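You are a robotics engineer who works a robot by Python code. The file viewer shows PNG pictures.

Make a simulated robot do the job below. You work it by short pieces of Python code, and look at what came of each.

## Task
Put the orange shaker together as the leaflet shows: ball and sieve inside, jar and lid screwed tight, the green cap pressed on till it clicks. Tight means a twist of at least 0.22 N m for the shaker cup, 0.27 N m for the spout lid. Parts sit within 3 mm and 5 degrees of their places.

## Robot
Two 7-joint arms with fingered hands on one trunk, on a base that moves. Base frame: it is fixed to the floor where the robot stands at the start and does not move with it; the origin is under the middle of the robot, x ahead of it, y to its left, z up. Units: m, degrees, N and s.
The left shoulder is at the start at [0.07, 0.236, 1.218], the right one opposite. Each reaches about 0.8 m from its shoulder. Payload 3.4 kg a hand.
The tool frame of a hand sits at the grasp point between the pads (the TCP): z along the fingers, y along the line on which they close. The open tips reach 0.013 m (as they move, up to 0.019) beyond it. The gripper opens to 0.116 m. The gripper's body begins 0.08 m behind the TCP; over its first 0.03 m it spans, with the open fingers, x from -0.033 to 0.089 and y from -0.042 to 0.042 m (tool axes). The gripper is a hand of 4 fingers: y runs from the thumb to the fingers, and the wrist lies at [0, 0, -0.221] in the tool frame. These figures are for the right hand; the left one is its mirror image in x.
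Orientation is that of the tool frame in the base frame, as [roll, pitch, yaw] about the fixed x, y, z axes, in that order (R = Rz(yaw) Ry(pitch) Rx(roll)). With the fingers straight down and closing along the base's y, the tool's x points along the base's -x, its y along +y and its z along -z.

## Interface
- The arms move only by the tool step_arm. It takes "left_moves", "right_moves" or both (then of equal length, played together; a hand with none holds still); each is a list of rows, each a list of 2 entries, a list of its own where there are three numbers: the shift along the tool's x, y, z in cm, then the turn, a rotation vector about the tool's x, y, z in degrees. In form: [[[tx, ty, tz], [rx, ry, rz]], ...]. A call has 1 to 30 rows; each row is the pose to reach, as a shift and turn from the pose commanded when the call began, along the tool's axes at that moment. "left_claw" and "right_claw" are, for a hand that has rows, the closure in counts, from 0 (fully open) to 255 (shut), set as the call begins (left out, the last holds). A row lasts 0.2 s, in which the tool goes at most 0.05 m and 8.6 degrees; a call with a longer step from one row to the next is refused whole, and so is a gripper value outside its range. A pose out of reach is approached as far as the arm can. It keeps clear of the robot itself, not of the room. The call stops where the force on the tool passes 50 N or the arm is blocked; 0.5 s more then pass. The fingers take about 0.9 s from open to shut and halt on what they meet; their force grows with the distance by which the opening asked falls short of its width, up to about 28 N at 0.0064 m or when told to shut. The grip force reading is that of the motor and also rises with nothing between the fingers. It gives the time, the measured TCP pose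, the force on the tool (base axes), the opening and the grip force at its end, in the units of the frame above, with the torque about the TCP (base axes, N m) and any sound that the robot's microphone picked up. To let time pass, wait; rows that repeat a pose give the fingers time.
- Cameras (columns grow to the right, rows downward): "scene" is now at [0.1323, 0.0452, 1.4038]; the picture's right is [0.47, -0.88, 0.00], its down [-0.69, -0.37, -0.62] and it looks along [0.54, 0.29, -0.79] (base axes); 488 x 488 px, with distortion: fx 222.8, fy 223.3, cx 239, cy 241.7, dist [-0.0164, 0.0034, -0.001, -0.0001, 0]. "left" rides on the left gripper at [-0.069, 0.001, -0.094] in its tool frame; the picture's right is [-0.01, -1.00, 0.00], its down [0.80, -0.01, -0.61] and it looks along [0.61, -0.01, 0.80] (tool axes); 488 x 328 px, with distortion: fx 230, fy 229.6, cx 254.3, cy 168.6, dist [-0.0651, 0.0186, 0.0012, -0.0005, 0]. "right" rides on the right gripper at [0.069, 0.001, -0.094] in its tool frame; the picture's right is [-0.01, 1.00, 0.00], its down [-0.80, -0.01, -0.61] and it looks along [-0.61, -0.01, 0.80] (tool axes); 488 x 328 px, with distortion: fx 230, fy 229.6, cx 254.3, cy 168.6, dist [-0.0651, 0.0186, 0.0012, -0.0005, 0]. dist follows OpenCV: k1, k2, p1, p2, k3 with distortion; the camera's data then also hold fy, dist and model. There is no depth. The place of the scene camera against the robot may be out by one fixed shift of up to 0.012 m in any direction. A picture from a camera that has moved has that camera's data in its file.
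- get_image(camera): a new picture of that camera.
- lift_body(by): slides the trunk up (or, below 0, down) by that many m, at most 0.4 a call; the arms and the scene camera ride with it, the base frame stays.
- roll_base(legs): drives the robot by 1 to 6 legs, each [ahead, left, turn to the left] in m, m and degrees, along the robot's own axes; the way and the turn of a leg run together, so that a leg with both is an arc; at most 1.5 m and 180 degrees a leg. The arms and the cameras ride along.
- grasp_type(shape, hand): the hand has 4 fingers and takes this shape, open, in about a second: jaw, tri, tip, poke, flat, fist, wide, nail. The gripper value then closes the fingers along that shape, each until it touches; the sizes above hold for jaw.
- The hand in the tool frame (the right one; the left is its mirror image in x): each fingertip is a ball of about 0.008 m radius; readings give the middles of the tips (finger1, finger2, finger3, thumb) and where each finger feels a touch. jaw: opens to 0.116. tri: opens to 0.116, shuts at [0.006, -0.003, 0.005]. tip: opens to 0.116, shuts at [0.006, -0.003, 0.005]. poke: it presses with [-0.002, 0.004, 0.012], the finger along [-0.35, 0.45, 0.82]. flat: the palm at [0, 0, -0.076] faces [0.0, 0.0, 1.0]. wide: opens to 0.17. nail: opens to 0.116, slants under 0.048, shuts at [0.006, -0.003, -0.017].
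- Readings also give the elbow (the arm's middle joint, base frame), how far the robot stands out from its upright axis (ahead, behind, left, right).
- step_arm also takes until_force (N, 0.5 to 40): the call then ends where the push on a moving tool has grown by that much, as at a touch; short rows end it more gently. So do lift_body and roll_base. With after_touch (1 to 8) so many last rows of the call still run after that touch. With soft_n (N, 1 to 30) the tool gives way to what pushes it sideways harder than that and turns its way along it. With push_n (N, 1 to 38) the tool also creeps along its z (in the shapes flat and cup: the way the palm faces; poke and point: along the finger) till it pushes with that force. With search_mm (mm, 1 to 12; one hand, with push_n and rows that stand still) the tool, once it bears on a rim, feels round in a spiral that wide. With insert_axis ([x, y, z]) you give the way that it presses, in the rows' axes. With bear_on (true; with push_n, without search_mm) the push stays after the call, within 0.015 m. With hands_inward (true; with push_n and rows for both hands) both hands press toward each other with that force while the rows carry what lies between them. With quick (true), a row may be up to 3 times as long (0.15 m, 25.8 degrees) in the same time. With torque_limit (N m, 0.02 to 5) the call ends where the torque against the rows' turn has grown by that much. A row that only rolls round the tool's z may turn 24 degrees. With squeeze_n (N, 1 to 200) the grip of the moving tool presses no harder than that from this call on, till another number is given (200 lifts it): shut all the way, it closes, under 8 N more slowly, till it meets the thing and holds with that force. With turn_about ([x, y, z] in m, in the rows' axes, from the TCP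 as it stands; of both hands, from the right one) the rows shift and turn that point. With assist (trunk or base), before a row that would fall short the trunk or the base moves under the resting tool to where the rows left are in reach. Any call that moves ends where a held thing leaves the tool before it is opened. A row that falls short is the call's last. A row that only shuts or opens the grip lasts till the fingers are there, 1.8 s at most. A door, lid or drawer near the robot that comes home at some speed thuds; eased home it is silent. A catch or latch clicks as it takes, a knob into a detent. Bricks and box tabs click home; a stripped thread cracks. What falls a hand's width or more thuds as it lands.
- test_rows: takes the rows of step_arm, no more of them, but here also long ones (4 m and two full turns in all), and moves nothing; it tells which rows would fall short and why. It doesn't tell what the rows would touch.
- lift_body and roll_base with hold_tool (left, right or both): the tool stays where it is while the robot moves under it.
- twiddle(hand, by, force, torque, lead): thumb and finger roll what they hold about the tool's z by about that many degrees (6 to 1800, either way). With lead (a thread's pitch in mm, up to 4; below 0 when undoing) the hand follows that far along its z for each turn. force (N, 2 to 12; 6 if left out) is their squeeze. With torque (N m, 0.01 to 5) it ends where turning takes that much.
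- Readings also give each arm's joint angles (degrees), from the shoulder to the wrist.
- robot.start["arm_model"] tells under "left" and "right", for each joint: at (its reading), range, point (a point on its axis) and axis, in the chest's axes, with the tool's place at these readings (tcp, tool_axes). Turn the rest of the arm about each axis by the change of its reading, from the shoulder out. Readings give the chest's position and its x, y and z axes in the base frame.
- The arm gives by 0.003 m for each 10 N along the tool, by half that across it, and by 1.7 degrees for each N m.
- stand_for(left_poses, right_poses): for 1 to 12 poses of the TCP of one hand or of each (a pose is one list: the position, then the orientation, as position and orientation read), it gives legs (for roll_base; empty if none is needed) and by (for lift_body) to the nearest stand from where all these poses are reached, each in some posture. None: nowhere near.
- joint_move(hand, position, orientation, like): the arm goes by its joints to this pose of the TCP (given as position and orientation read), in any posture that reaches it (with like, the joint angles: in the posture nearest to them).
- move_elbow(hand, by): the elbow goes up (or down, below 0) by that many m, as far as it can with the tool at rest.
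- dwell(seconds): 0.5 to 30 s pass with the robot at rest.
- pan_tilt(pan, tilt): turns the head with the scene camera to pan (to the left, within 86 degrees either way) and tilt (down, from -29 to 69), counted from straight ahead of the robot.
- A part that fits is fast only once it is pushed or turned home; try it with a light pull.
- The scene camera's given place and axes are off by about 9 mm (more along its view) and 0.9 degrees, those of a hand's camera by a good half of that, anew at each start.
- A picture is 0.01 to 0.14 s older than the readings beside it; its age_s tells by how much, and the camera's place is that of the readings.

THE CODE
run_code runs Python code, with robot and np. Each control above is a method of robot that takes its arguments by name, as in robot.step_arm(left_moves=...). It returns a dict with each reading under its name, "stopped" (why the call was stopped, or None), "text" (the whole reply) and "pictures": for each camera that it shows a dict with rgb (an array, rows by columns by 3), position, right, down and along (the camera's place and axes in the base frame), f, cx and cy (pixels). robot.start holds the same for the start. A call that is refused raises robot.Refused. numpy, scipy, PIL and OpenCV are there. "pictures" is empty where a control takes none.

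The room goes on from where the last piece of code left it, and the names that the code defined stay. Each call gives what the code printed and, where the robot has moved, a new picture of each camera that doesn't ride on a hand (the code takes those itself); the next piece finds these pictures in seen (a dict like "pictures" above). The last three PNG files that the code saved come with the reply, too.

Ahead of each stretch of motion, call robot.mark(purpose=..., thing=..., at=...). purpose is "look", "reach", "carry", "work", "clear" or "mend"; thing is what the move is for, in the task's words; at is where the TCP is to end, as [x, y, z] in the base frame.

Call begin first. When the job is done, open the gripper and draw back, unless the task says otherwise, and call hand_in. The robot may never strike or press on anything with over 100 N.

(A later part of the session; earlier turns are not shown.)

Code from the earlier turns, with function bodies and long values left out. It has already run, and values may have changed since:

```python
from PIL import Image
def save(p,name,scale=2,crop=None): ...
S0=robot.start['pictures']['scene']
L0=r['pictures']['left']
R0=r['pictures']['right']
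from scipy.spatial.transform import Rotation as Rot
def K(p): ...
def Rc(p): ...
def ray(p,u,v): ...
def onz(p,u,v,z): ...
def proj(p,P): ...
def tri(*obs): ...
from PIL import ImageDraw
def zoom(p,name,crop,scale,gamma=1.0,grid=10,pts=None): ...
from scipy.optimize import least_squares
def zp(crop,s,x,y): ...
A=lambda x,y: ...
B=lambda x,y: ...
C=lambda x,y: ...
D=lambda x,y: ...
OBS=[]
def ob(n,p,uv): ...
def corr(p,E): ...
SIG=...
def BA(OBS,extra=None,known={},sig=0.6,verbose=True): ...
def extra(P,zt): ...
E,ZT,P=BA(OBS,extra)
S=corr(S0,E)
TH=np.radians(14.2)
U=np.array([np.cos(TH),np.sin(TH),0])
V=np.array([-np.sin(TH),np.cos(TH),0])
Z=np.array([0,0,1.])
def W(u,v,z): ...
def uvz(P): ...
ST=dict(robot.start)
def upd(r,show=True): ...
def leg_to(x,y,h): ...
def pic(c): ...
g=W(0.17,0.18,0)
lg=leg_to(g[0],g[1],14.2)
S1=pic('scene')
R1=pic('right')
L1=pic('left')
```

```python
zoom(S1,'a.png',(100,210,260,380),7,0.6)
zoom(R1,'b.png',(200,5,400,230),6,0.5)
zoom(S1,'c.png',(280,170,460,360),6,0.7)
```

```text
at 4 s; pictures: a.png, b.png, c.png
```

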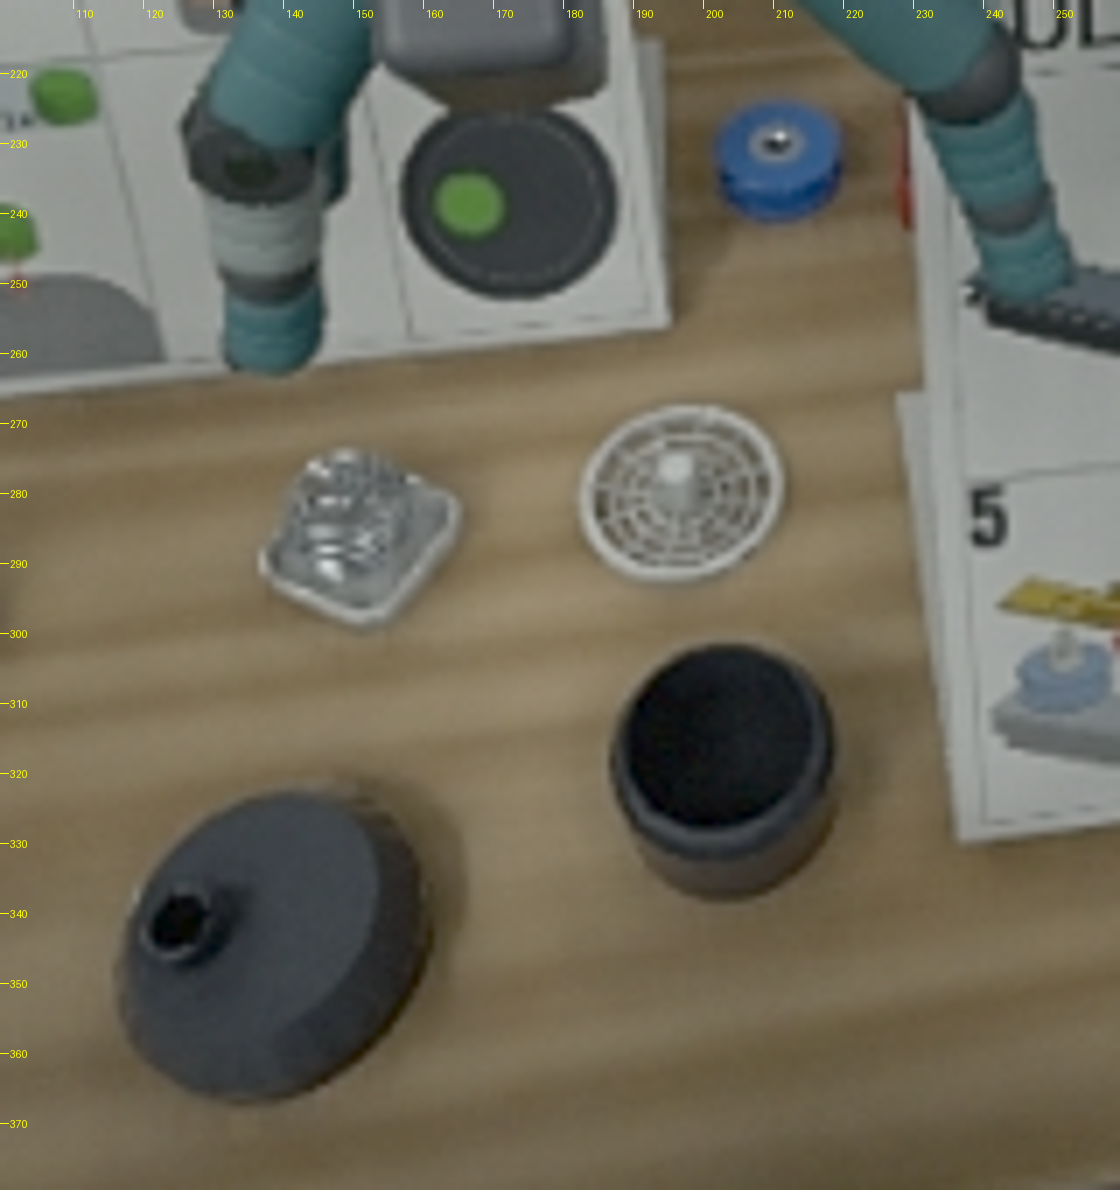

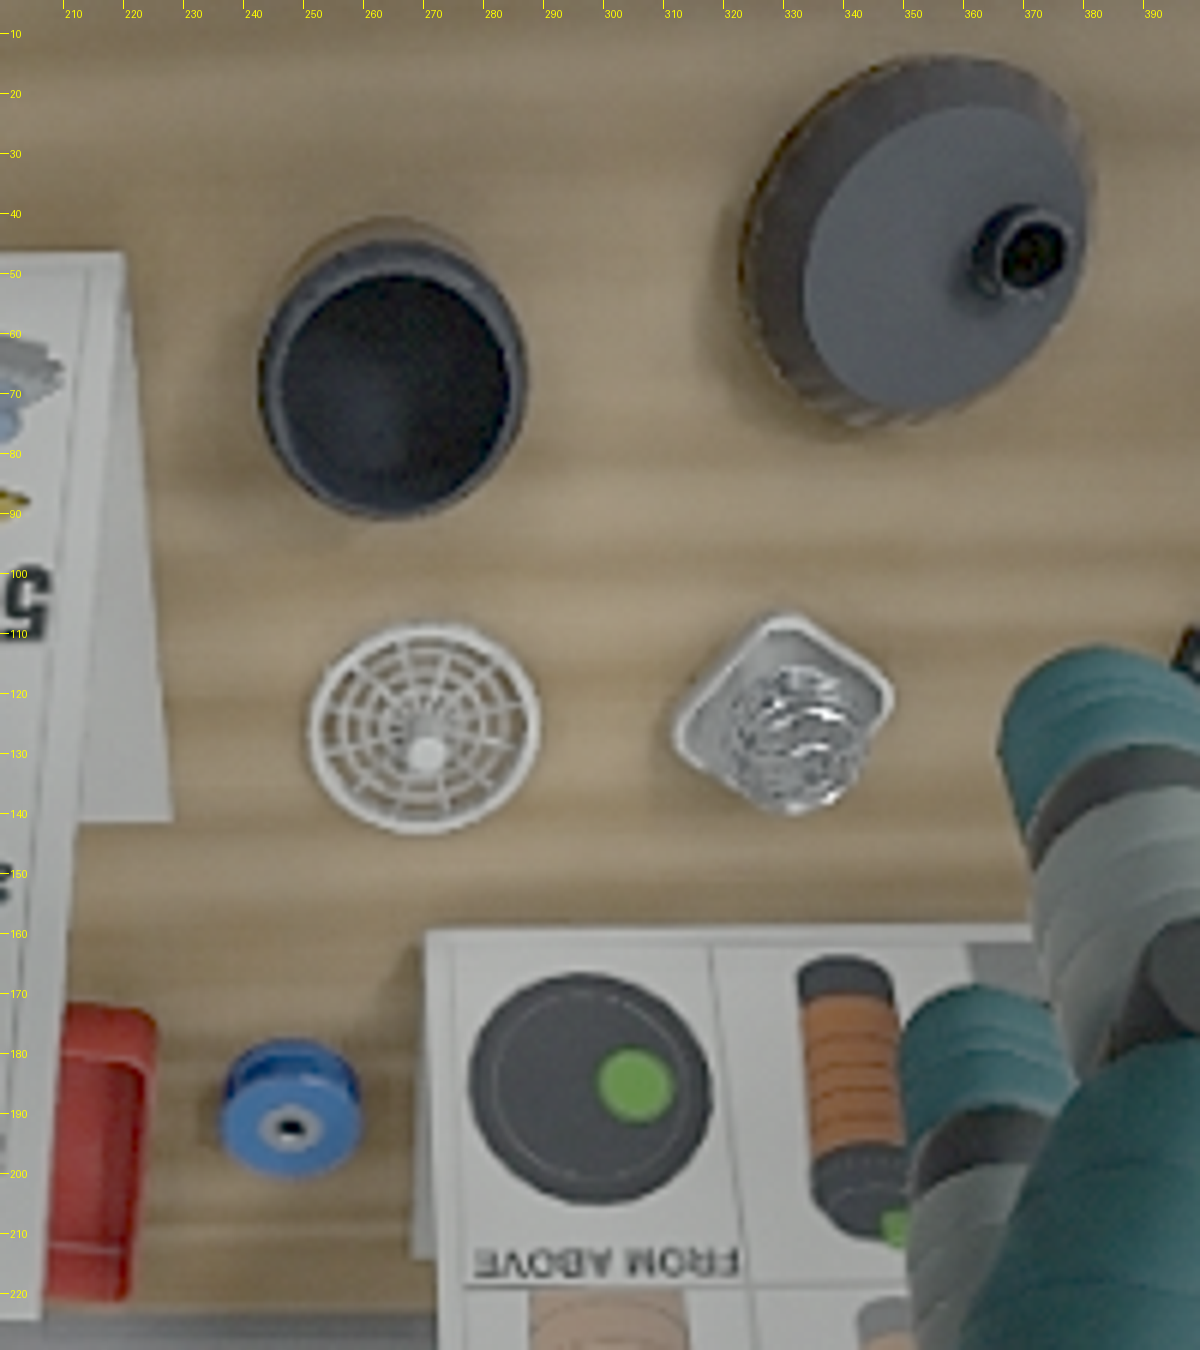

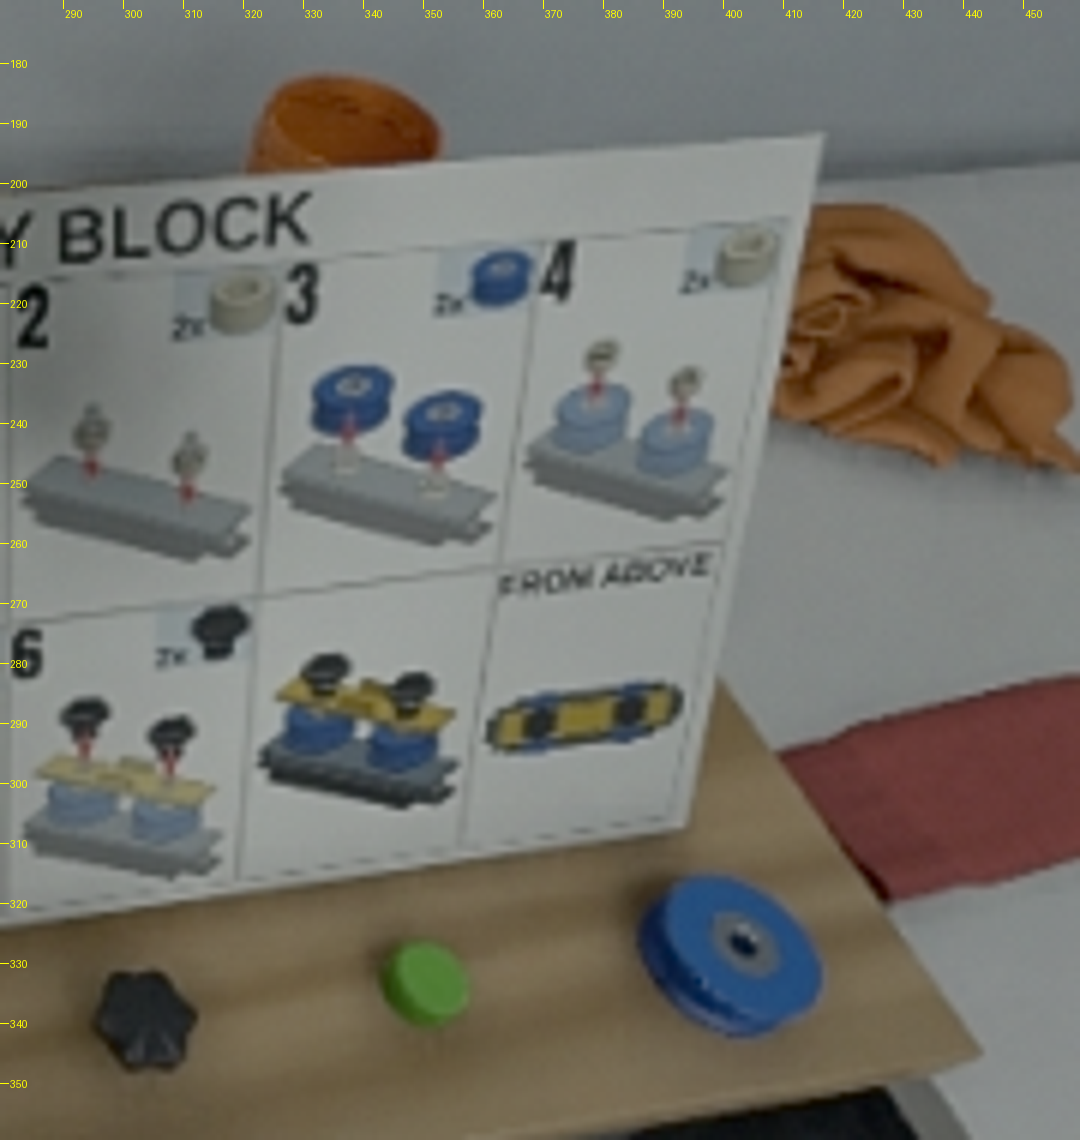

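```python
zoom(R1,'a.png',(20,0,160,260),5,0.5)
zoom(L1,'b.png',(260,0,488,110),6,0.7)
zoom(S1,'c.png',(0,150,140,280),8,0.8)
```

```text
at 4 s; pictures: a.png, b.png, c.png
```

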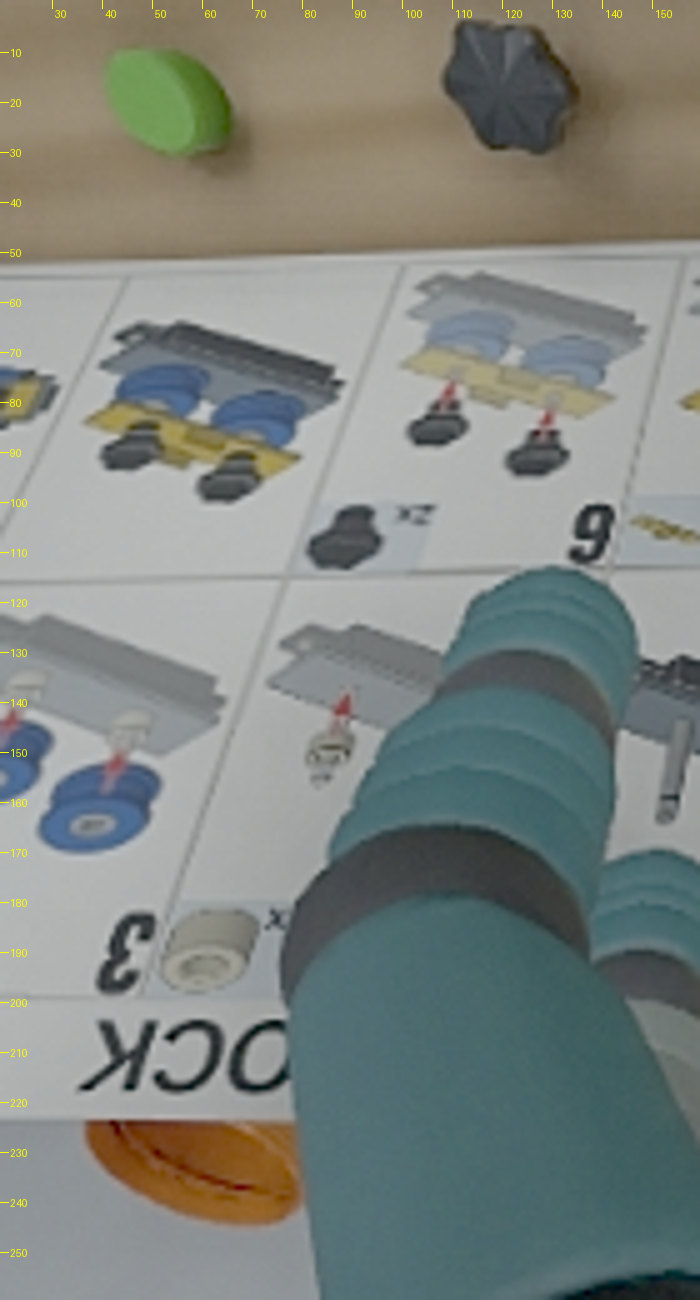

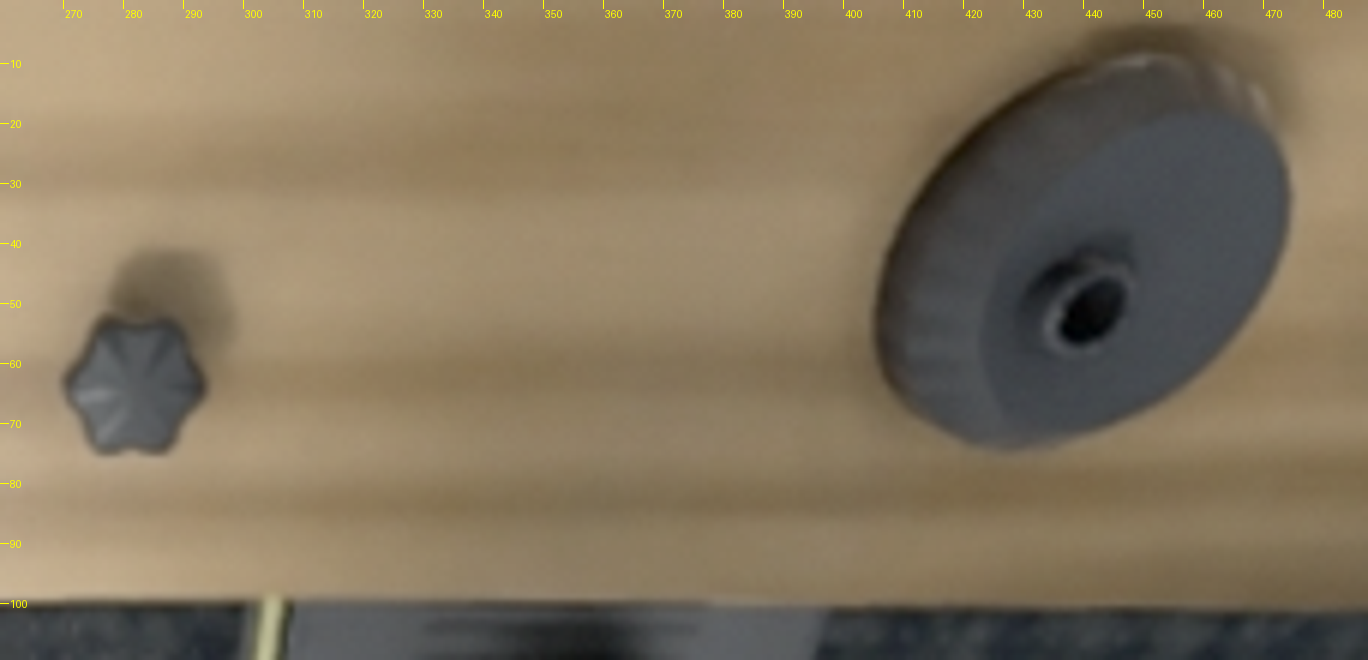

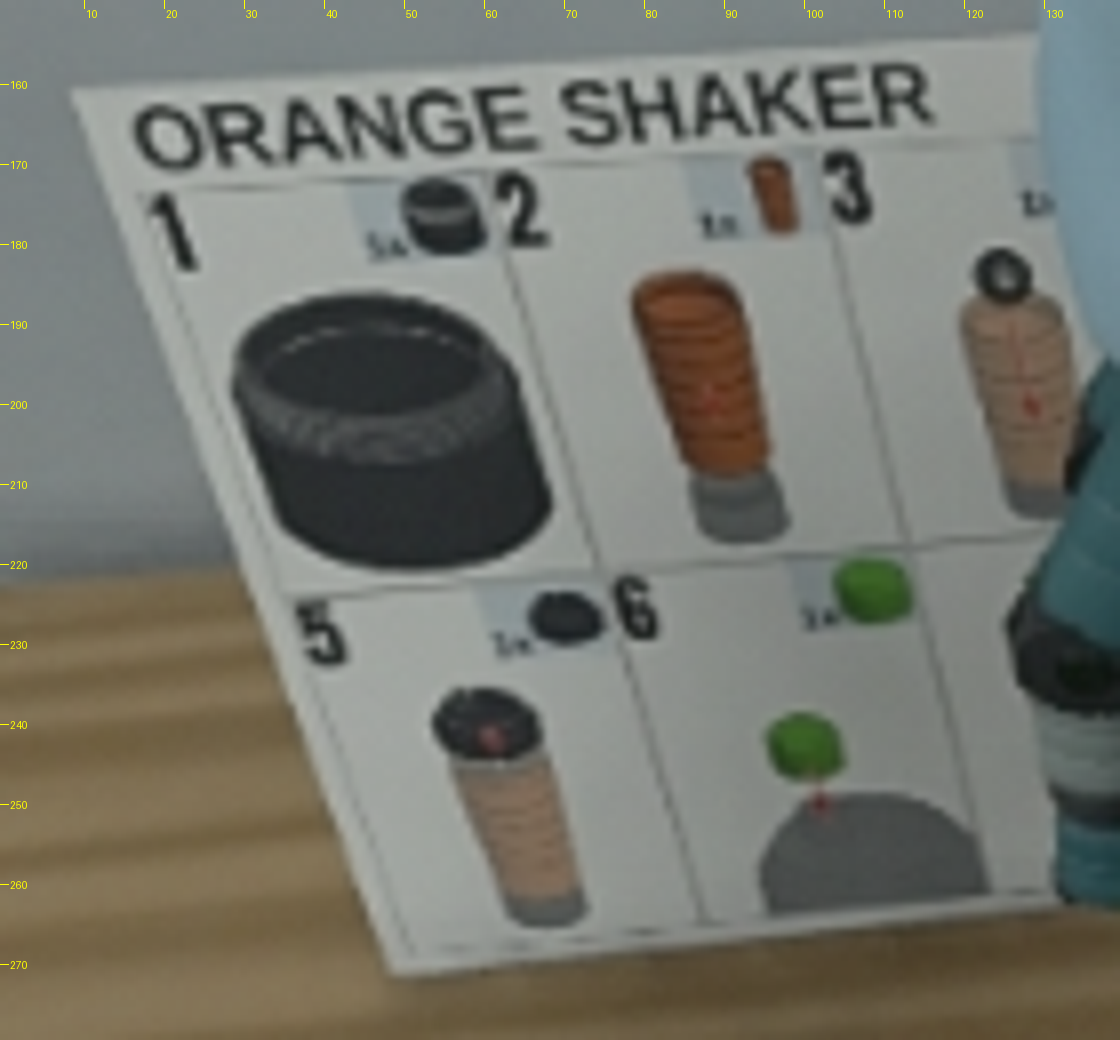

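```python
a=lambda x,y:zp((100,210),7,x,y);b=lambda x,y:zp((200,5),6,x,y);c=lambda x,y:zp((280,170),6,x,y)
a2=lambda x,y:zp((20,0),5,x,y);b2=lambda x,y:zp((260,0),6,x,y);c2=lambda x,y:zp((0,150),8,x,y);F=lambda x,y:zp((0,0),2.4,x,y)
ob('cap',S1,c(428,980));ob('cap',R1,a2(153,102))
ob('knobR',S1,c(146,1019));ob('knobR',R1,a2(503,87))
ob('pul',S1,c(742,941))
ob('pbl',S1,a(958,842));ob('pbl',R1,b(124,253));ob('pbr',S1,c(688,827))
ob('jar',S1,a(720,735));ob('jar',R1,b(395,391))
ob('gdot',S1,a(469,205));ob('gdot',R1,b(635,1085))
ob('knobL',L1,b2(134,385))
ob('sp1',L1,D(433,160));ob('sp2',L1,D(359,162));ob('sp3',L1,D(413,58));ob('sp4',L1,D(332,60));ob('sp4',S0,A(150,197))
ob('spout',S1,a(180,924));ob('spout',R1,b(1033,255));ob('spout',L1,b2(1089,313))
ob('k6',S1,c(171,733));ob('k6',R1,a2(436,429))
ob('k7',S1,c(325,668));ob('k7',R1,a2(228,484))
ob('peg',S1,a(675,467));ob('peg',R1,b(427,754))
ob('pul2',S1,a(775,145));ob('pul2',R1,b(290,1128))
ob('sbr',S1,a(671,326));ob('sbr',R1,b(426,930));ob('sbr',S0,A(1088,163))
ob('sbl',S1,c2(388,976));ob('sbl',R1,D(1113,398));ob('sbl',S0,A(577,76))
ob('stl',S1,c2(70,88));ob('stl',S0,D(273,212))
ob('str',R1,D(689,740)) if False else None
ob('ptl',R1,b(42,1320));ob('ptl',S0,B(185,45))
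ob('pfoot',R1,b(174,821));ob('pfoot',S1,a(896,394))
ob('ball',R1,b(800,742));ob('ball',S1,a(349,518));ob('ball',R0,C(1369,371))
ob('corner',S1,c(984,1052));ob('corner',S0,B(1012,972))
ob('sieve',S1,a(683,490));ob('sieve',R1,b(425,729));ob('sieve',S0,A(1054,240))
def extra(P,zt):
    return [(P[n][2]-zt)/.002 for n in('pbl','pbr','sbl','sbr','pfoot','corner')]+[(P['knobL'][2]-P['knobR'][2])/.001,(P['sp1'][2]-P['sp2'][2])/.001,(P['sp1'][2]-P['sp3'][2])/.001,(P['pul'][2]-P['pul2'][2])/.001,(P['stl'][2]-P['str'][2])/.001,(P['stl'][2]-P['ptl'][2])/.001]
E,ZT,P=BA(OBS,extra)
for n in P: print(n,uvz(P[n]))
```

```text
zt 0.8528257148220881 0.0037406556053523926 cost 23.73215441518937
scene [0.0038 0.0073 0.0117] [-0.4666  0.8479 -0.3705]
left [0.0012 0.0025 0.0018] [-0.0829 -0.2014  0.7242]
right [ 0.0024 -0.0019 -0.0047] [ 0.077   0.3401 -0.0738]
ball [0.5482 0.5021 0.876 ] [0.0025 0.0027 0.0048] [np.float64(0.6), np.float64(0.4), np.float64(0.8)]
cap [ 0.4784 -0.0137  0.8633] [0.0016 0.0017 0.0036] [np.float64(0.4), np.float64(0.5), np.float64(0.5), np.float64(0.1)]
corner [ 0.4742 -0.2342  0.8523] [0.0019 0.0023 0.004 ] [np.float64(0.2), np.float64(0.2)]
gdot [0.6796 0.4877 0.9101] [0.0034 0.0028 0.0047] [np.float64(0.1), np.float64(0.4), np.float64(0.2), np.float64(0.3)]
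jar [0.4691 0.3391 0.8995] [0.0017 0.0016 0.0037] [np.float64(0.9), np.float64(0.2), np.float64(0.4), np.float64(0.4)]
k6 [0.5425 0.0969 0.9233] [0.0018 0.0016 0.0035] [np.float64(0.3), np.float64(0.1), np.float64(0.2), np.float64(0.1)]
k7 [0.5683 0.0374 0.9401] [0.0018 0.0017 0.0035] [np.float64(0.4), np.float64(0.6), np.float64(0.2), np.float64(0.3)]
knobL [0.3134 0.7207 0.8732] [0.0017 0.0022 0.0031] [np.float64(0.1), np.float64(0.3), np.float64(0.2)]
knobR [0.4483 0.1031 0.8734] [0.0015 0.0015 0.0031] [np.float64(0.3), np.float64(0.2), np.float64(0.4), np.float64(0.2)]
pbl [0.4604 0.2591 0.853 ] [0.0015 0.0015 0.0036] [np.float64(0.3), np.float64(0.4), np.float64(0.1), np.float64(0.1)]
pbr [ 0.5606 -0.1468  0.8538] [0.0022 0.002  0.0041] [np.float64(0.3), np.float64(0.4), np.float64(0.6)]
peg [0.5802 0.3815 0.883 ] [0.0095 0.0041 0.0177] [np.float64(0.0), np.float64(0.0)]
pfoot [0.6434 0.3055 0.8529] [0.0026 0.0018 0.0042] [np.float64(0.3), np.float64(0.4)]
ptl [0.6077 0.2956 1.1101] [0.0035 0.0016 0.0039] [np.float64(0.1), np.float64(0.3)]
pul [ 0.5016 -0.1387  0.8731] [0.0024 0.0023 0.005 ] [np.float64(0.1), np.float64(0.1), np.float64(0.1)]
pul2 [0.7634 0.3768 0.8731] [0.0043 0.0022 0.0051] [np.float64(0.3), np.float64(0.2)]
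sbl [0.5659 0.8157 0.8522] [0.0024 0.004  0.0042] [np.float64(0.5), np.float64(0.4), np.float64(0.4)]
sbr [0.6686 0.4079 0.8528] [0.0026 0.002  0.0041] [np.float64(0.2), np.float64(0.3), np.float64(0.1)]
sieve [0.5838 0.3827 0.8587] [0.0035 0.0023 0.0064] [np.float64(0.4), np.float64(0.3), np.float64(0.2)]
sp1 [0.2693 0.8956 0.8598] [0.0019 0.0021 0.0034] [np.float64(0.3), np.float64(0.5), np.float64(0.4)]
sp2 [0.2573 0.9441 0.8602] [0.0019 0.0022 0.0035] [np.float64(0.2), np.float64(0.5), np.float64(0.4)]
sp3 [0.3257 0.9093 0.8591] [0.0019 0.0022 0.0035] [np.float64(0.3), np.float64(0.9), np.float64(0.9)]
sp4 [0.3145 0.9591 0.8586] [0.002  0.0025 0.0043] [np.float64(0.0), np.float64(0.0)]
spout [0.3952 0.4936 0.8933] [0.0015 0.0021 0.0035] [np.float64(0.7), np.float64(0.6), np.float64(0.4), np.float64(0.2), np.float64(0.8)]
stl [0.7173 0.858  1.1099] [0.0056 0.0065 0.004 ] [np.float64(0.1), np.float64(0.1)]
str [0.8202 0.4478 1.1098] [0.0067 0.0049 0.004 ] [np.float64(0.3), np.float64(0.2)]
ball [0.6546 0.3523 0.876 ]
cap [ 0.4604 -0.1306  0.8633]
corner [ 0.4022 -0.3434  0.8523]
gdot [0.7785 0.3061 0.9101]
jar [0.538  0.2137 0.8995]
k6 [ 0.5497 -0.0392  0.9233]
k7 [ 0.5602 -0.1032  0.9401]
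knobL [0.4807 0.6217 0.8732]
knobR [ 0.4598 -0.01    0.8734]
pbl [0.5099 0.1382 0.853 ]
pbr [ 0.5075 -0.2798  0.8538]
peg [0.6561 0.2275 0.883 ]
pfoot [0.6987 0.1383 0.8529]
ptl [0.6617 0.1375 1.1101]
pul [ 0.4523 -0.2575  0.8731]
pul2 [0.8325 0.178  0.8731]
sbl [0.7487 0.652  0.8522]
sbr [0.7482 0.2314 0.8528]
sieve [0.6598 0.2278 0.8587]
sp1 [0.4808 0.8022 0.8598]
sp2 [0.481  0.8522 0.8602]
sp3 [0.5388 0.8016 0.8591]
sp4 [0.5402 0.8526 0.8586]
spout [0.5042 0.3816 0.8933]
stl [0.9058 0.6558 1.1099]
str [0.905  0.233  1.1098]
at 4 s; pictures: none, as the robot has not moved
```

```python
def fitcirc(obs,z0,r0=None,zfix=None,rfix=None,E_=None):
    E_=E_ or E
    rays=[ray(corr(p,E_),*uv) for p,uvs in obs for uv in uvs]
    pts=np.array([o+d*(z0-o[2])/d[2] for o,d in rays]);c0=pts.mean(0)
    def f(x):
        z=zfix if zfix is not None else x[2];r=rfix if rfix is not None else x[3]
        res=[]
        for o,d in rays:
            t=(z-o[2])/d[2];q=o+d*t;w=q[:2]-x[:2];n=w/np.linalg.norm(w)
            tang=np.array([-n[1],n[0],0]);m=np.cross(tang,d);m/=np.linalg.norm(m)
            res.append((np.linalg.norm(w)-r)*abs(m[:2]@n)/t*230)
        return np.array(res+[1e-3*(x[2]-z0),1e-3*(x[3]-.03)])
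    s=least_squares(f,[c0[0],c0[1],z0,r0 or 0.035],x_scale=.01)
    x=s.x.copy()
    if zfix is not None:x[2]=zfix
    if rfix is not None:x[3]=rfix
    sd=np.sqrt(np.diag(np.linalg.pinv(s.jac.T@s.jac)))*0.5
    print('c',x[:3],'uvz',uvz(x[:3]),'r',round(x[3],4),'rms px',np.sqrt(np.mean(s.fun[:-2]**2)).round(2),'sd',np.minimum(sd,9))
    return x
cupobs=[(S1,[c(*q) for q in [(263,112),(285,86),(330,74),(385,84),(425,110),(441,138),(433,158),(272,141),(300,160)]]),(R1,[a2(*q) for q in [(87,1135),(110,1175),(160,1208),(240,1224),(288,1213),(301,1190),(250,1127),(290,1152)]])]
print('cup');cupx=fitcirc(cupobs,1.02)
for z in (1.0,1.02,1.04): fitcirc(cupobs,z,zfix=z)
print('jar inner');jx=fitcirc([(S1,[a(*q) for q in [(625,760),(645,695),(720,648),(790,675),(814,730),(785,800),(715,826),(650,805)]]),(R1,[b(*q) for q in [(280,385),(315,305),(400,273),(480,305),(510,385),(475,470),(395,508),(315,475)]])],0.9)
print('jar outer R1');fitcirc([(R1,[b(*q) for q in [(257,385),(290,470),(390,520),(490,475),(528,375)]])],0.9,zfix=0.895)
print('jar bottom');fitcirc([(S1,[a(*q) for q in [(645,860),(680,890),(730,899),(790,875),(825,830)]]),(R1,[b(*q) for q in [(320,240),(390,216),(460,240)]])],ZT,zfix=ZT)
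print('lid top');lx=fitcirc([(R1,[b(*q) for q in [(804,290),(830,195),(900,122),(970,105),(1050,135),(1085,200),(1060,320),(990,385),(910,408),(835,375)]]),(L1,[b2(*q) for q in [(980,370),(1020,245),(1110,150),(1210,105),(1275,145),(1290,210),(1245,325),(1160,405),(1050,445)]]),(S1,[a(*q) for q in [(290,792),(355,820),(379,885),(340,975),(270,1025),(200,1035),(125,965),(160,870),(220,812)]])],0.88)
print('lid bottom');fitcirc([(R1,[b(*q) for q in [(738,265),(770,160),(850,80),(940,55),(1020,72),(765,360)]]),(L1,[b2(*q) for q in [(875,310),(910,195),(1000,105),(1090,62),(1150,52)]]),(S1,[a(*q) for q in [(430,930),(400,1020),(330,1080),(245,1103),(170,1080)]])],ZT,zfix=ZT)
print('sieve');fitcirc([(R1,[b(*q) for q in [(307,730),(345,650),(425,621),(510,650),(543,720),(505,805),(425,836),(340,805)]]),(S1,[a(*q) for q in [(579,505),(610,440),(690,404),(765,430),(788,485),(750,555),(670,583),(600,560)]])],0.858)
print('spout');fitcirc([(R1,[b(*q) for q in [(990,258),(1033,212),(1077,250),(1030,298)]]),(L1,[b2(*q) for q in [(1045,325),(1090,272),(1135,300),(1085,358)]])],0.893,0.01)
print('cap');fitcirc([(R1,[a2(*q) for q in [(105,75),(130,49),(175,75),(200,125),(175,155),(125,125)]]),(S1,[c(*q) for q in [(388,972),(425,941),(468,985),(438,1020)]])],0.865,0.015)
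```

```text
cup
c [ 0.8536 -0.0076  0.9988] uvz [ 0.8256 -0.2168  0.9988] r 0.0432 rms px 0.45 sd [0.0048 0.0025 0.003  0.0006]
c [ 0.8517 -0.0066  1.    ] uvz [ 0.824  -0.2153  1.    ] r 0.0431 rms px 0.45 sd [0.001  0.0006 9.     0.0005]
c [0.8201 0.0102 1.02  ] uvz [ 0.7975 -0.1912  1.02  ] r 0.0411 rms px 1.04 sd [0.001  0.0006 9.     0.0005]
c [0.7881 0.0277 1.04  ] uvz [ 0.7708 -0.1665  1.04  ] r 0.0391 rms px 2.02 sd [0.0009 0.0005 9.     0.0005]
jar inner
c [0.4694 0.3393 0.9001] uvz [0.5383 0.2138 0.9001] r 0.0307 rms px 0.25 sd [0.0011 0.0006 0.0038 0.0004]
jar outer R1
c [0.4686 0.3391 0.895 ] uvz [0.5375 0.2138 0.895 ] r 0.0367 rms px 0.13 sd [0.001  0.0005 9.     0.0006]
jar bottom
c [0.4676 0.3393 0.8528] uvz [0.5365 0.2142 0.8528] r 0.0353 rms px 0.1 sd [0.0022 0.0009 9.     0.0019]
lid top
c [0.4044 0.4772 0.8805] uvz [0.5091 0.3634 0.8805] r 0.038 rms px 0.47 sd [0.0003 0.0003 0.0006 0.0002]
lid bottom
c [0.4049 0.4785 0.8528] uvz [0.5099 0.3646 0.8528] r 0.0499 rms px 0.46 sd [0.0004 0.0004 9.     0.0003]
sieve
c [0.5875 0.3842 0.8531] uvz [0.6638 0.2283 0.8531] r 0.0415 rms px 0.23 sd [0.0037 0.0016 0.0071 0.0007]
spout
c [0.3954 0.4936 0.893 ] uvz [0.5044 0.3815 0.893 ] r 0.011 rms px 0.18 sd [0.0006 0.0005 0.0008 0.0004]
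cap
c [ 0.4789 -0.0146  0.8619] uvz [ 0.4607 -0.1316  0.8619] r 0.0146 rms px 0.36 sd [0.0013 0.0028 0.0042 0.0005]
at 4 s; pictures: none, as the robot has not moved
```

```python
robot.mark(purpose='reach',thing='jar',at=W(0.538,0.214,0.873).tolist())
r=upd(robot.grasp_type(shape='tip',hand='left'),False)
print({k:v for k,v in r.items() if k.startswith('left')})
L2=pic('left');zoom(L2,'a.png',(0,0,488,328),2.2,0.7,50)
```

```text
{'left_position': [0.3222, 0.7703, 1.1704], 'left_orientation': [-179.9, -0.1, -166.0], 'left_contact_force': [0.1, -0.2, 0.6], 'left_moment': [-0.01, 0.0, 0.0], 'left_grip_width': 0.1159, 'left_finger_force': 0.0, 'left_shape': 'tip', 'left_fingertips': [[-0.0187, 0.0661, 0.0051], [0.0194, 0.0661, 0.0051], [0.0188, -0.0657, 0.0052], [-0.0192, -0.065, 0.0044]], 'left_joint angles': [47.5, 103.1, -22.7, 104.8, -73.9, 111.9, -79.7], 'left_elbow': [0.0426, 0.7218, 1.2742]}
at 5 s; pictures: scene, a.png
```

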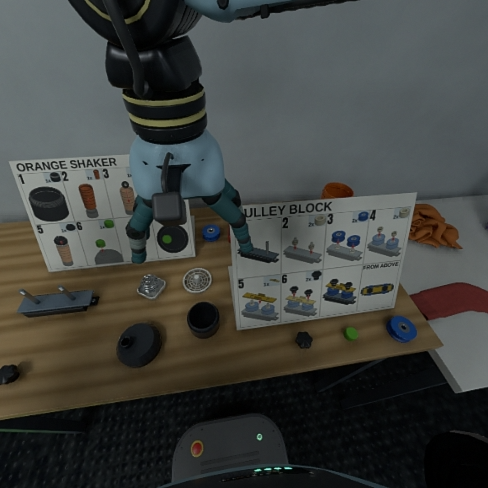

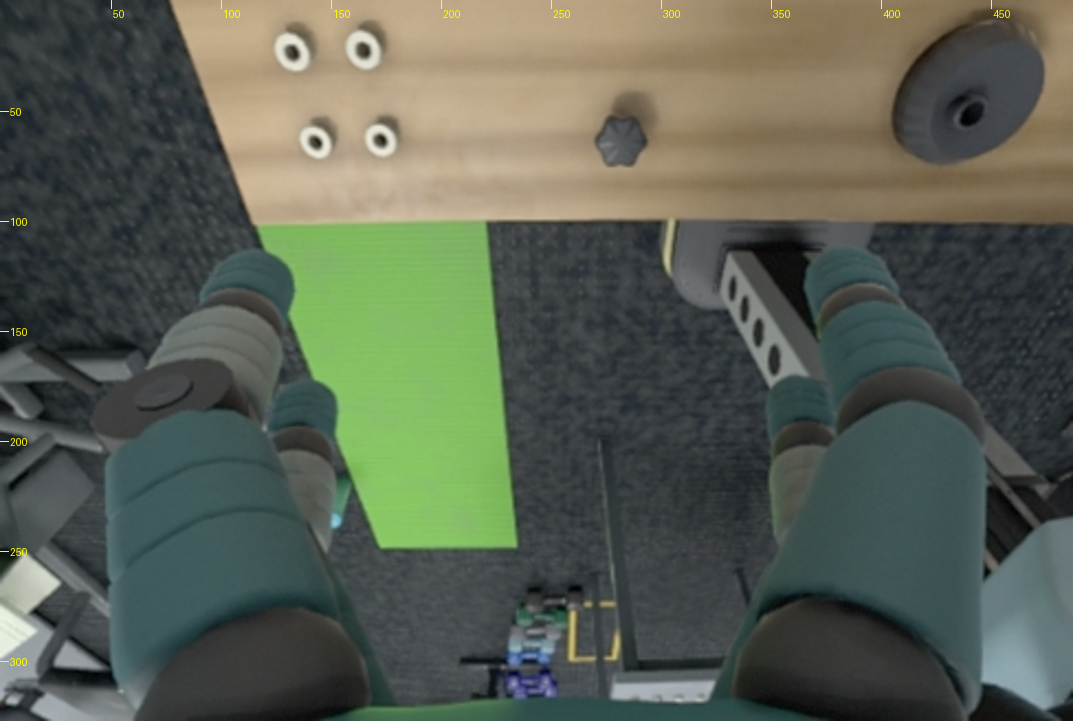

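```python
AM=robot.start['arm_model']
def fk(h,q):
    m=AM[h];R=np.eye(3);t=np.zeros(3);pts=[]
    for i in range(7):
        p=np.array(m['point'][i]);ax=np.array(m['axis'][i]);ax=ax/np.linalg.norm(ax)
        pts.append(R@p+t)
        Ri=Rot.from_rotvec(ax*np.radians(q[i]-m['at'][i])).as_matrix()
        t=R@(p-Ri@p)+t;R=R@Ri
    return R@np.array(m['tcp'])+t,R@np.array(m['tool_axes']).T,np.array(pts)
def chest(): return np.array(ST['chest position']),np.array(ST['chest axes']).T
for h in('left','right'):
    p,R,pts=fk(h,ST[h+'_joint angles']);cp,cR=chest()
    print(h,cp+cR@p,ST[h+'_position'],cp+cR.T@p,np.linalg.norm(pts[3]-pts[1]),np.linalg.norm(pts[5]-pts[3]))
def pose(h): return np.array(ST[h+'_position'],float),Rot.from_euler('xyz',ST[h+'_orientation'],degrees=True)
def down(yaw):
    # fingers down; yaw = heading (table frame, deg) of the tool's +x axis
    a=np.radians(yaw)+TH;x=np.array([np.cos(a),np.sin(a),0]);z=np.array([0,0,-1.]);return Rot.from_matrix(np.array([x,np.cross(z,x),z]).T)
def eul(R): return R.as_euler('xyz',degrees=True).tolist()
for z in (0.975,1.12,1.19):
    print(z,robot.stand_for(right_poses=[W(0.826,-0.217,z).tolist()+eul(down(180))]))
```

```text
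left [0.3212 0.769  1.1715] [0.3222, 0.7703, 1.1704] [0.5533 0.6113 1.1742] 0.2749535371671264 0.30490257905395346
right [0.4528 0.3117 1.1895] [0.4533, 0.314, 1.1885] [0.4554 0.1456 1.1905] 0.27500199999272734 0.30487717661387354
0.975 {'stopped': None, 'text': 'legs: [[0.15, -0.075, 0.0]]\nby: 0.0', 'legs': [[0.15, -0.075, 0.0]], 'by': 0.0, 'pictures': {}}
1.12 {'stopped': None, 'text': 'legs: [[0.15, -0.075, 0.0]]\nby: 0.0', 'legs': [[0.15, -0.075, 0.0]], 'by': 0.0, 'pictures': {}}
1.19 {'stopped': None, 'text': 'legs: [[0.15, -0.075, 0.0]]\nby: 0.1', 'legs': [[0.15, -0.075, 0.0]], 'by': 0.1, 'pictures': {}}
at 5 s; pictures: scene
```

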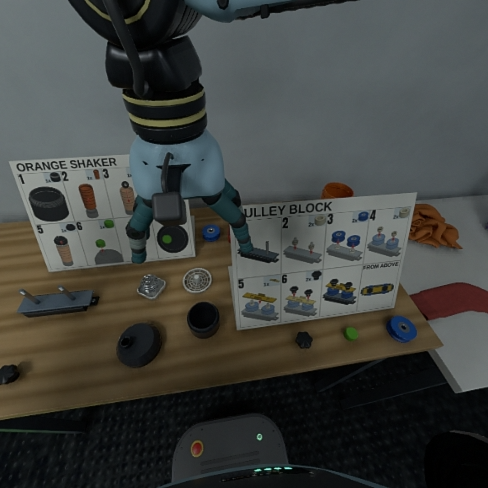

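```python
def ik(h,p,R,q0,stand=None,w=0.02):
    if stand is None: cp,cR=chest()
    else: cp=W(stand[0],stand[1],1.218+(stand[2] if len(stand)>2 else 0));cR=Rot.from_euler('z',TH).as_matrix()
    pt=cR.T@(p-cp);Rt=cR.T@R.as_matrix();rg=np.array(AM[h]['range']);q0=np.clip(np.array(q0,float),rg[:,0]+3.1,rg[:,1]-3.1)
    def f(q):
        a,b_,_=fk(h,q);return np.concatenate([(a-pt)*100,Rot.from_matrix(b_@Rt.T).as_rotvec()*30,w*np.radians(q-q0)])
    s=least_squares(f,q0,bounds=(rg[:,0]+3,rg[:,1]-3),x_scale=10)
    a,b_,pts=fk(h,s.x)
    return s.x,np.linalg.norm(a-pt),np.array([uvz(cp+cR@x) for x in pts])
print(uvz(ST['chest position']))
for stand in [(0.25,0.08,0),(0.27,0.08,0),(0.27,0.08,0.08),(0.30,0.08,0.08)]:
    print(stand);q=ST['right_joint angles']
    for (u,v,z) in [(0.7,-0.1,1.19),(0.826,-0.217,1.16),(0.826,-0.217,0.975),(0.8,-0.19,1.2),(0.73,-0.12,1.27),(0.6,0.05,1.27)]:
        q,e,pts=ik('right',W(u,v,z),down(200),q,stand)
        print('  ',(u,v,z),q.round(0),round(e,4),'elbow',pts[3].round(3))
```

```text
[0.1709 0.1874 1.2181]
(0.25, 0.08, 0)
   (0.7, -0.1, 1.19) [ 138.   39. -118.   95.  -54.   93.  118.] 0.0 elbow [ 0.481 -0.309  1.38 ]
   (0.826, -0.217, 1.16) [ 123.   32. -122.   56.  -60.   95.   87.] 0.0 elbow [ 0.531 -0.282  1.339]
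   (0.826, -0.217, 0.975) [ 108.   37. -127.   67.  -66.   73.   92.] 0.0 elbow [ 0.544 -0.303  1.275]
   (0.8, -0.19, 1.2) [ 129.   32. -121.   62.  -58.   99.   93.] 0.0 elbow [ 0.517 -0.284  1.36 ]
   (0.73, -0.12, 1.27) [ 140.   31. -116.   74.  -51.  104.  108.] 0.0 elbow [ 0.487 -0.279  1.398]
   (0.6, 0.05, 1.27) [ 149.   18. -107.   91.  -35.   95.  136.] 0.0 elbow [ 0.464 -0.219  1.443]
(0.27, 0.08, 0)
   (0.7, -0.1, 1.19) [ 140.   41. -117.  100.  -54.   93.  121.] 0.0 elbow [ 0.491 -0.32   1.38 ]
   (0.826, -0.217, 1.16) [ 126.   37. -123.   65.  -61.   95.   91.] 0.0 elbow [ 0.536 -0.302  1.344]
   (0.826, -0.217, 0.975) [ 111.   41. -128.   75.  -68.   72.   96.] 0.0 elbow [ 0.552 -0.319  1.281]
   (0.8, -0.19, 1.2) [ 132.   37. -121.   70.  -59.   98.   97.] 0.0 elbow [ 0.523 -0.302  1.362]
   (0.73, -0.12, 1.27) [ 142.   34. -116.   80.  -51.  104.  111.] 0.0 elbow [ 0.496 -0.292  1.399]
   (0.6, 0.05, 1.27) [ 150.   20. -106.   95.  -34.   94.  139.] 0.0 elbow [ 0.476 -0.225  1.446]
(0.27, 0.08, 0.08)
   (0.7, -0.1, 1.19) [ 136.   43. -124.  109.  -59.   81.  123.] 0.0 elbow [ 0.499 -0.327  1.442]
   (0.826, -0.217, 1.16) [ 122.   40. -127.   73.  -62.   84.   94.] 0.0 elbow [ 0.538 -0.315  1.402]
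   (0.826, -0.217, 0.975) [ 102.   38. -132.   72.  -68.   62.   95.] 0.0 elbow [ 0.567 -0.308  1.328]
   (0.8, -0.19, 1.2) [ 128.   41. -125.   80.  -61.   87.  100.] 0.0 elbow [ 0.524 -0.319  1.421]
   (0.73, -0.12, 1.27) [ 139.   40. -121.   93.  -54.   93.  114.] 0.0 elbow [ 0.497 -0.314  1.459]
   (0.6, 0.05, 1.27) [ 146.   22. -109.  108.  -40.   82.  143.] 0.0 elbow [ 0.494 -0.235  1.511]
(0.3, 0.08, 0.08)
   (0.7, -0.1, 1.19) [ 139.   47. -124.  116.  -59.   82.  127.] 0.0 elbow [ 0.515 -0.341  1.441]
   (0.826, -0.217, 1.16) [ 126.   45. -128.   83.  -64.   83.   98.] 0.0 elbow [ 0.547 -0.337  1.406]
   (0.826, -0.217, 0.975) [ 106.   43. -134.   82.  -72.   60.  100.] 0.0 elbow [ 0.58  -0.328  1.338]
   (0.8, -0.19, 1.2) [ 131.   46. -126.   90.  -63.   87.  104.] 0.0 elbow [ 0.534 -0.339  1.422]
   (0.73, -0.12, 1.27) [ 142.   44. -120.  101.  -54.   93.  118.] 0.0 elbow [ 0.511 -0.33   1.458]
   (0.6, 0.05, 1.27) [ 148.   23. -108.  113.  -37.   81.  147.] 0.0 elbow [ 0.512 -0.241  1.517]
at 5 s; pictures: none, as the robot has not moved
```

```python
from scipy.interpolate import PchipInterpolator
def rows_path(h,wps,step=0.035,rstep=7.5,n=None,roll=None,ease=True):
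    """wps: list of (pos,Rot or None). roll: list of cumulative rolls about tool z (deg) per waypoint -> pure roll rows"""
    p0,R0_=pose(h);Ps=[p0]+[np.array(w[0],float) for w in wps]
    if roll is not None: RV=[np.zeros(3)]+[np.array([0,0,r]) for r in roll];rstep=max(rstep,20)
    else:
        RV=[np.zeros(3)]
        for w in wps: RV.append(RV[-1] if w[1] is None else np.degrees((R0_.inv()*w[1]).as_rotvec()))
    T=np.array([R0_.inv().apply(p-p0) for p in Ps]);RV=np.array(RV)
    s=np.concatenate([[0],np.cumsum(np.maximum(np.maximum(np.linalg.norm(np.diff(T,axis=0),axis=1)/step,np.linalg.norm(np.diff(RV,axis=0),axis=1)/rstep),1e-3))])
    X=np.hstack([T,RV]);fI=PchipInterpolator(s,X) if len(s)>2 else (lambda t:X[0]+np.outer(t/s[-1],X[1]-X[0]))
    N=n or max(1,int(np.ceil(s[-1]*(1.15 if ease else 1))))
    while True:
        t=np.arange(1,N+1)/N
        if ease and N>=4: t=0.7*t+0.3*(0.5-0.5*np.cos(np.pi*t))
        Y=fI(t*s[-1]);Y0=np.vstack([np.zeros(6),Y])
        dm=np.linalg.norm(np.diff(Y0[:,:3],axis=0),axis=1).max();dr=np.linalg.norm(np.diff(Y0[:,3:],axis=0),axis=1).max()
        if n or (dm<0.049 and dr<(23.5 if roll is not None else 8.5)): break
        N+=1
    return [[(y[:3]*100).round(3).tolist(),y[3:].round(3).tolist()] for y in Y]
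def yaw_of(h):
    x=pose(h)[1].as_matrix()[:,0];return np.degrees(np.arctan2(x@V,x@U))
def brief(h):
    p,R=pose(h);z=R.as_matrix()[:,2]
    print(h,'uvz',uvz(p),'yaw',round(yaw_of(h),1),'zaxis',uvz(z),'F',uvz(ST[h+'_contact_force']).round(1),'M',uvz(ST[h+'_moment']).round(3),'w',ST[h+'_grip_width'],'ff',ST[h+'_finger_force'],'q',ST[h+'_joint angles'],'elbow',uvz(ST[h+'_elbow']).round(3))
def act(fn='step_arm',hands=None,**k):
    r=getattr(robot,fn)(**k);upd(r,False)
    known=set(robot.start.keys())
    print('t',r.get('time_s'),'stopped:',r['stopped'],{a_:b_ for a_,b_ in r.items() if a_ not in known})
    ex=[l for l in r['text'].split('\n') if l.split(':')[0] not in r]
    if ex: print(ex)
    for h in hands or [h for h in('left','right') if h+'_moves' in k or k.get('hand')==h]: brief(h)
    return r
robot.mark(purpose='reach',thing='shaker cup',at=W(0.826,-0.217,0.978).tolist())
g=W(0.26,0.12,0);act('roll_base',hands=['right'],legs=[leg_to(g[0],g[1],14.0)])
print(ST['robot x, y, heading'],uvz(ST['chest position']))
rows=rows_path('right',[(W(0.72,-0.10,1.185),None),(W(0.80,-0.20,1.16),None),(W(0.822,-0.214,1.10),None)],roll=[-90,-135,-150])
print(len(rows));print(robot.test_rows(right_moves=rows)['text'])
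```

```text
t 6.6 stopped: None {}
right uvz [0.6094 0.1294 1.1893] yaw 179.9 zaxis [-0.     -0.0017 -1.    ] F [ 0.7 -0.8 -0.1] M [-0.019  0.005  0.05 ] w 0.1161 ff 0.1 q [143.4, 14.4, -108.8, 100.0, -39.4, 82.0, 162.9] elbow [ 0.5   -0.159  1.429]
[0.2263, 0.1821, 14.3] [0.262  0.1231 1.2187]
15
every row is in reach
right fingertips at the last pose, as now bent (base frame): [[0.85, -0.076, 1.095], [0.813, -0.065, 1.095], [0.849, 0.062, 1.095], [0.886, 0.051, 1.095]]
at 7 s; pictures: scene
```

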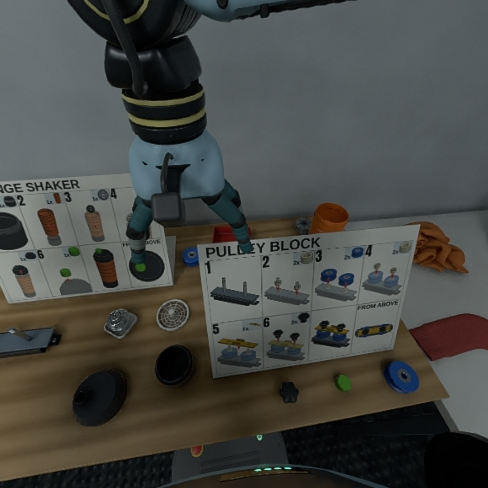

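```python
S2=pic('scene');R2=pic('right')
zoom(S2,'a.png',(280,190,370,245),12,0.7)
zoom(R2,'b.png',(0,0,488,328),2.5,0.6,50)
zoom(R2,'c.png',(20,170,130,250),10,0.6)
```

```text
at 7 s; pictures: a.png, b.png, c.png
```

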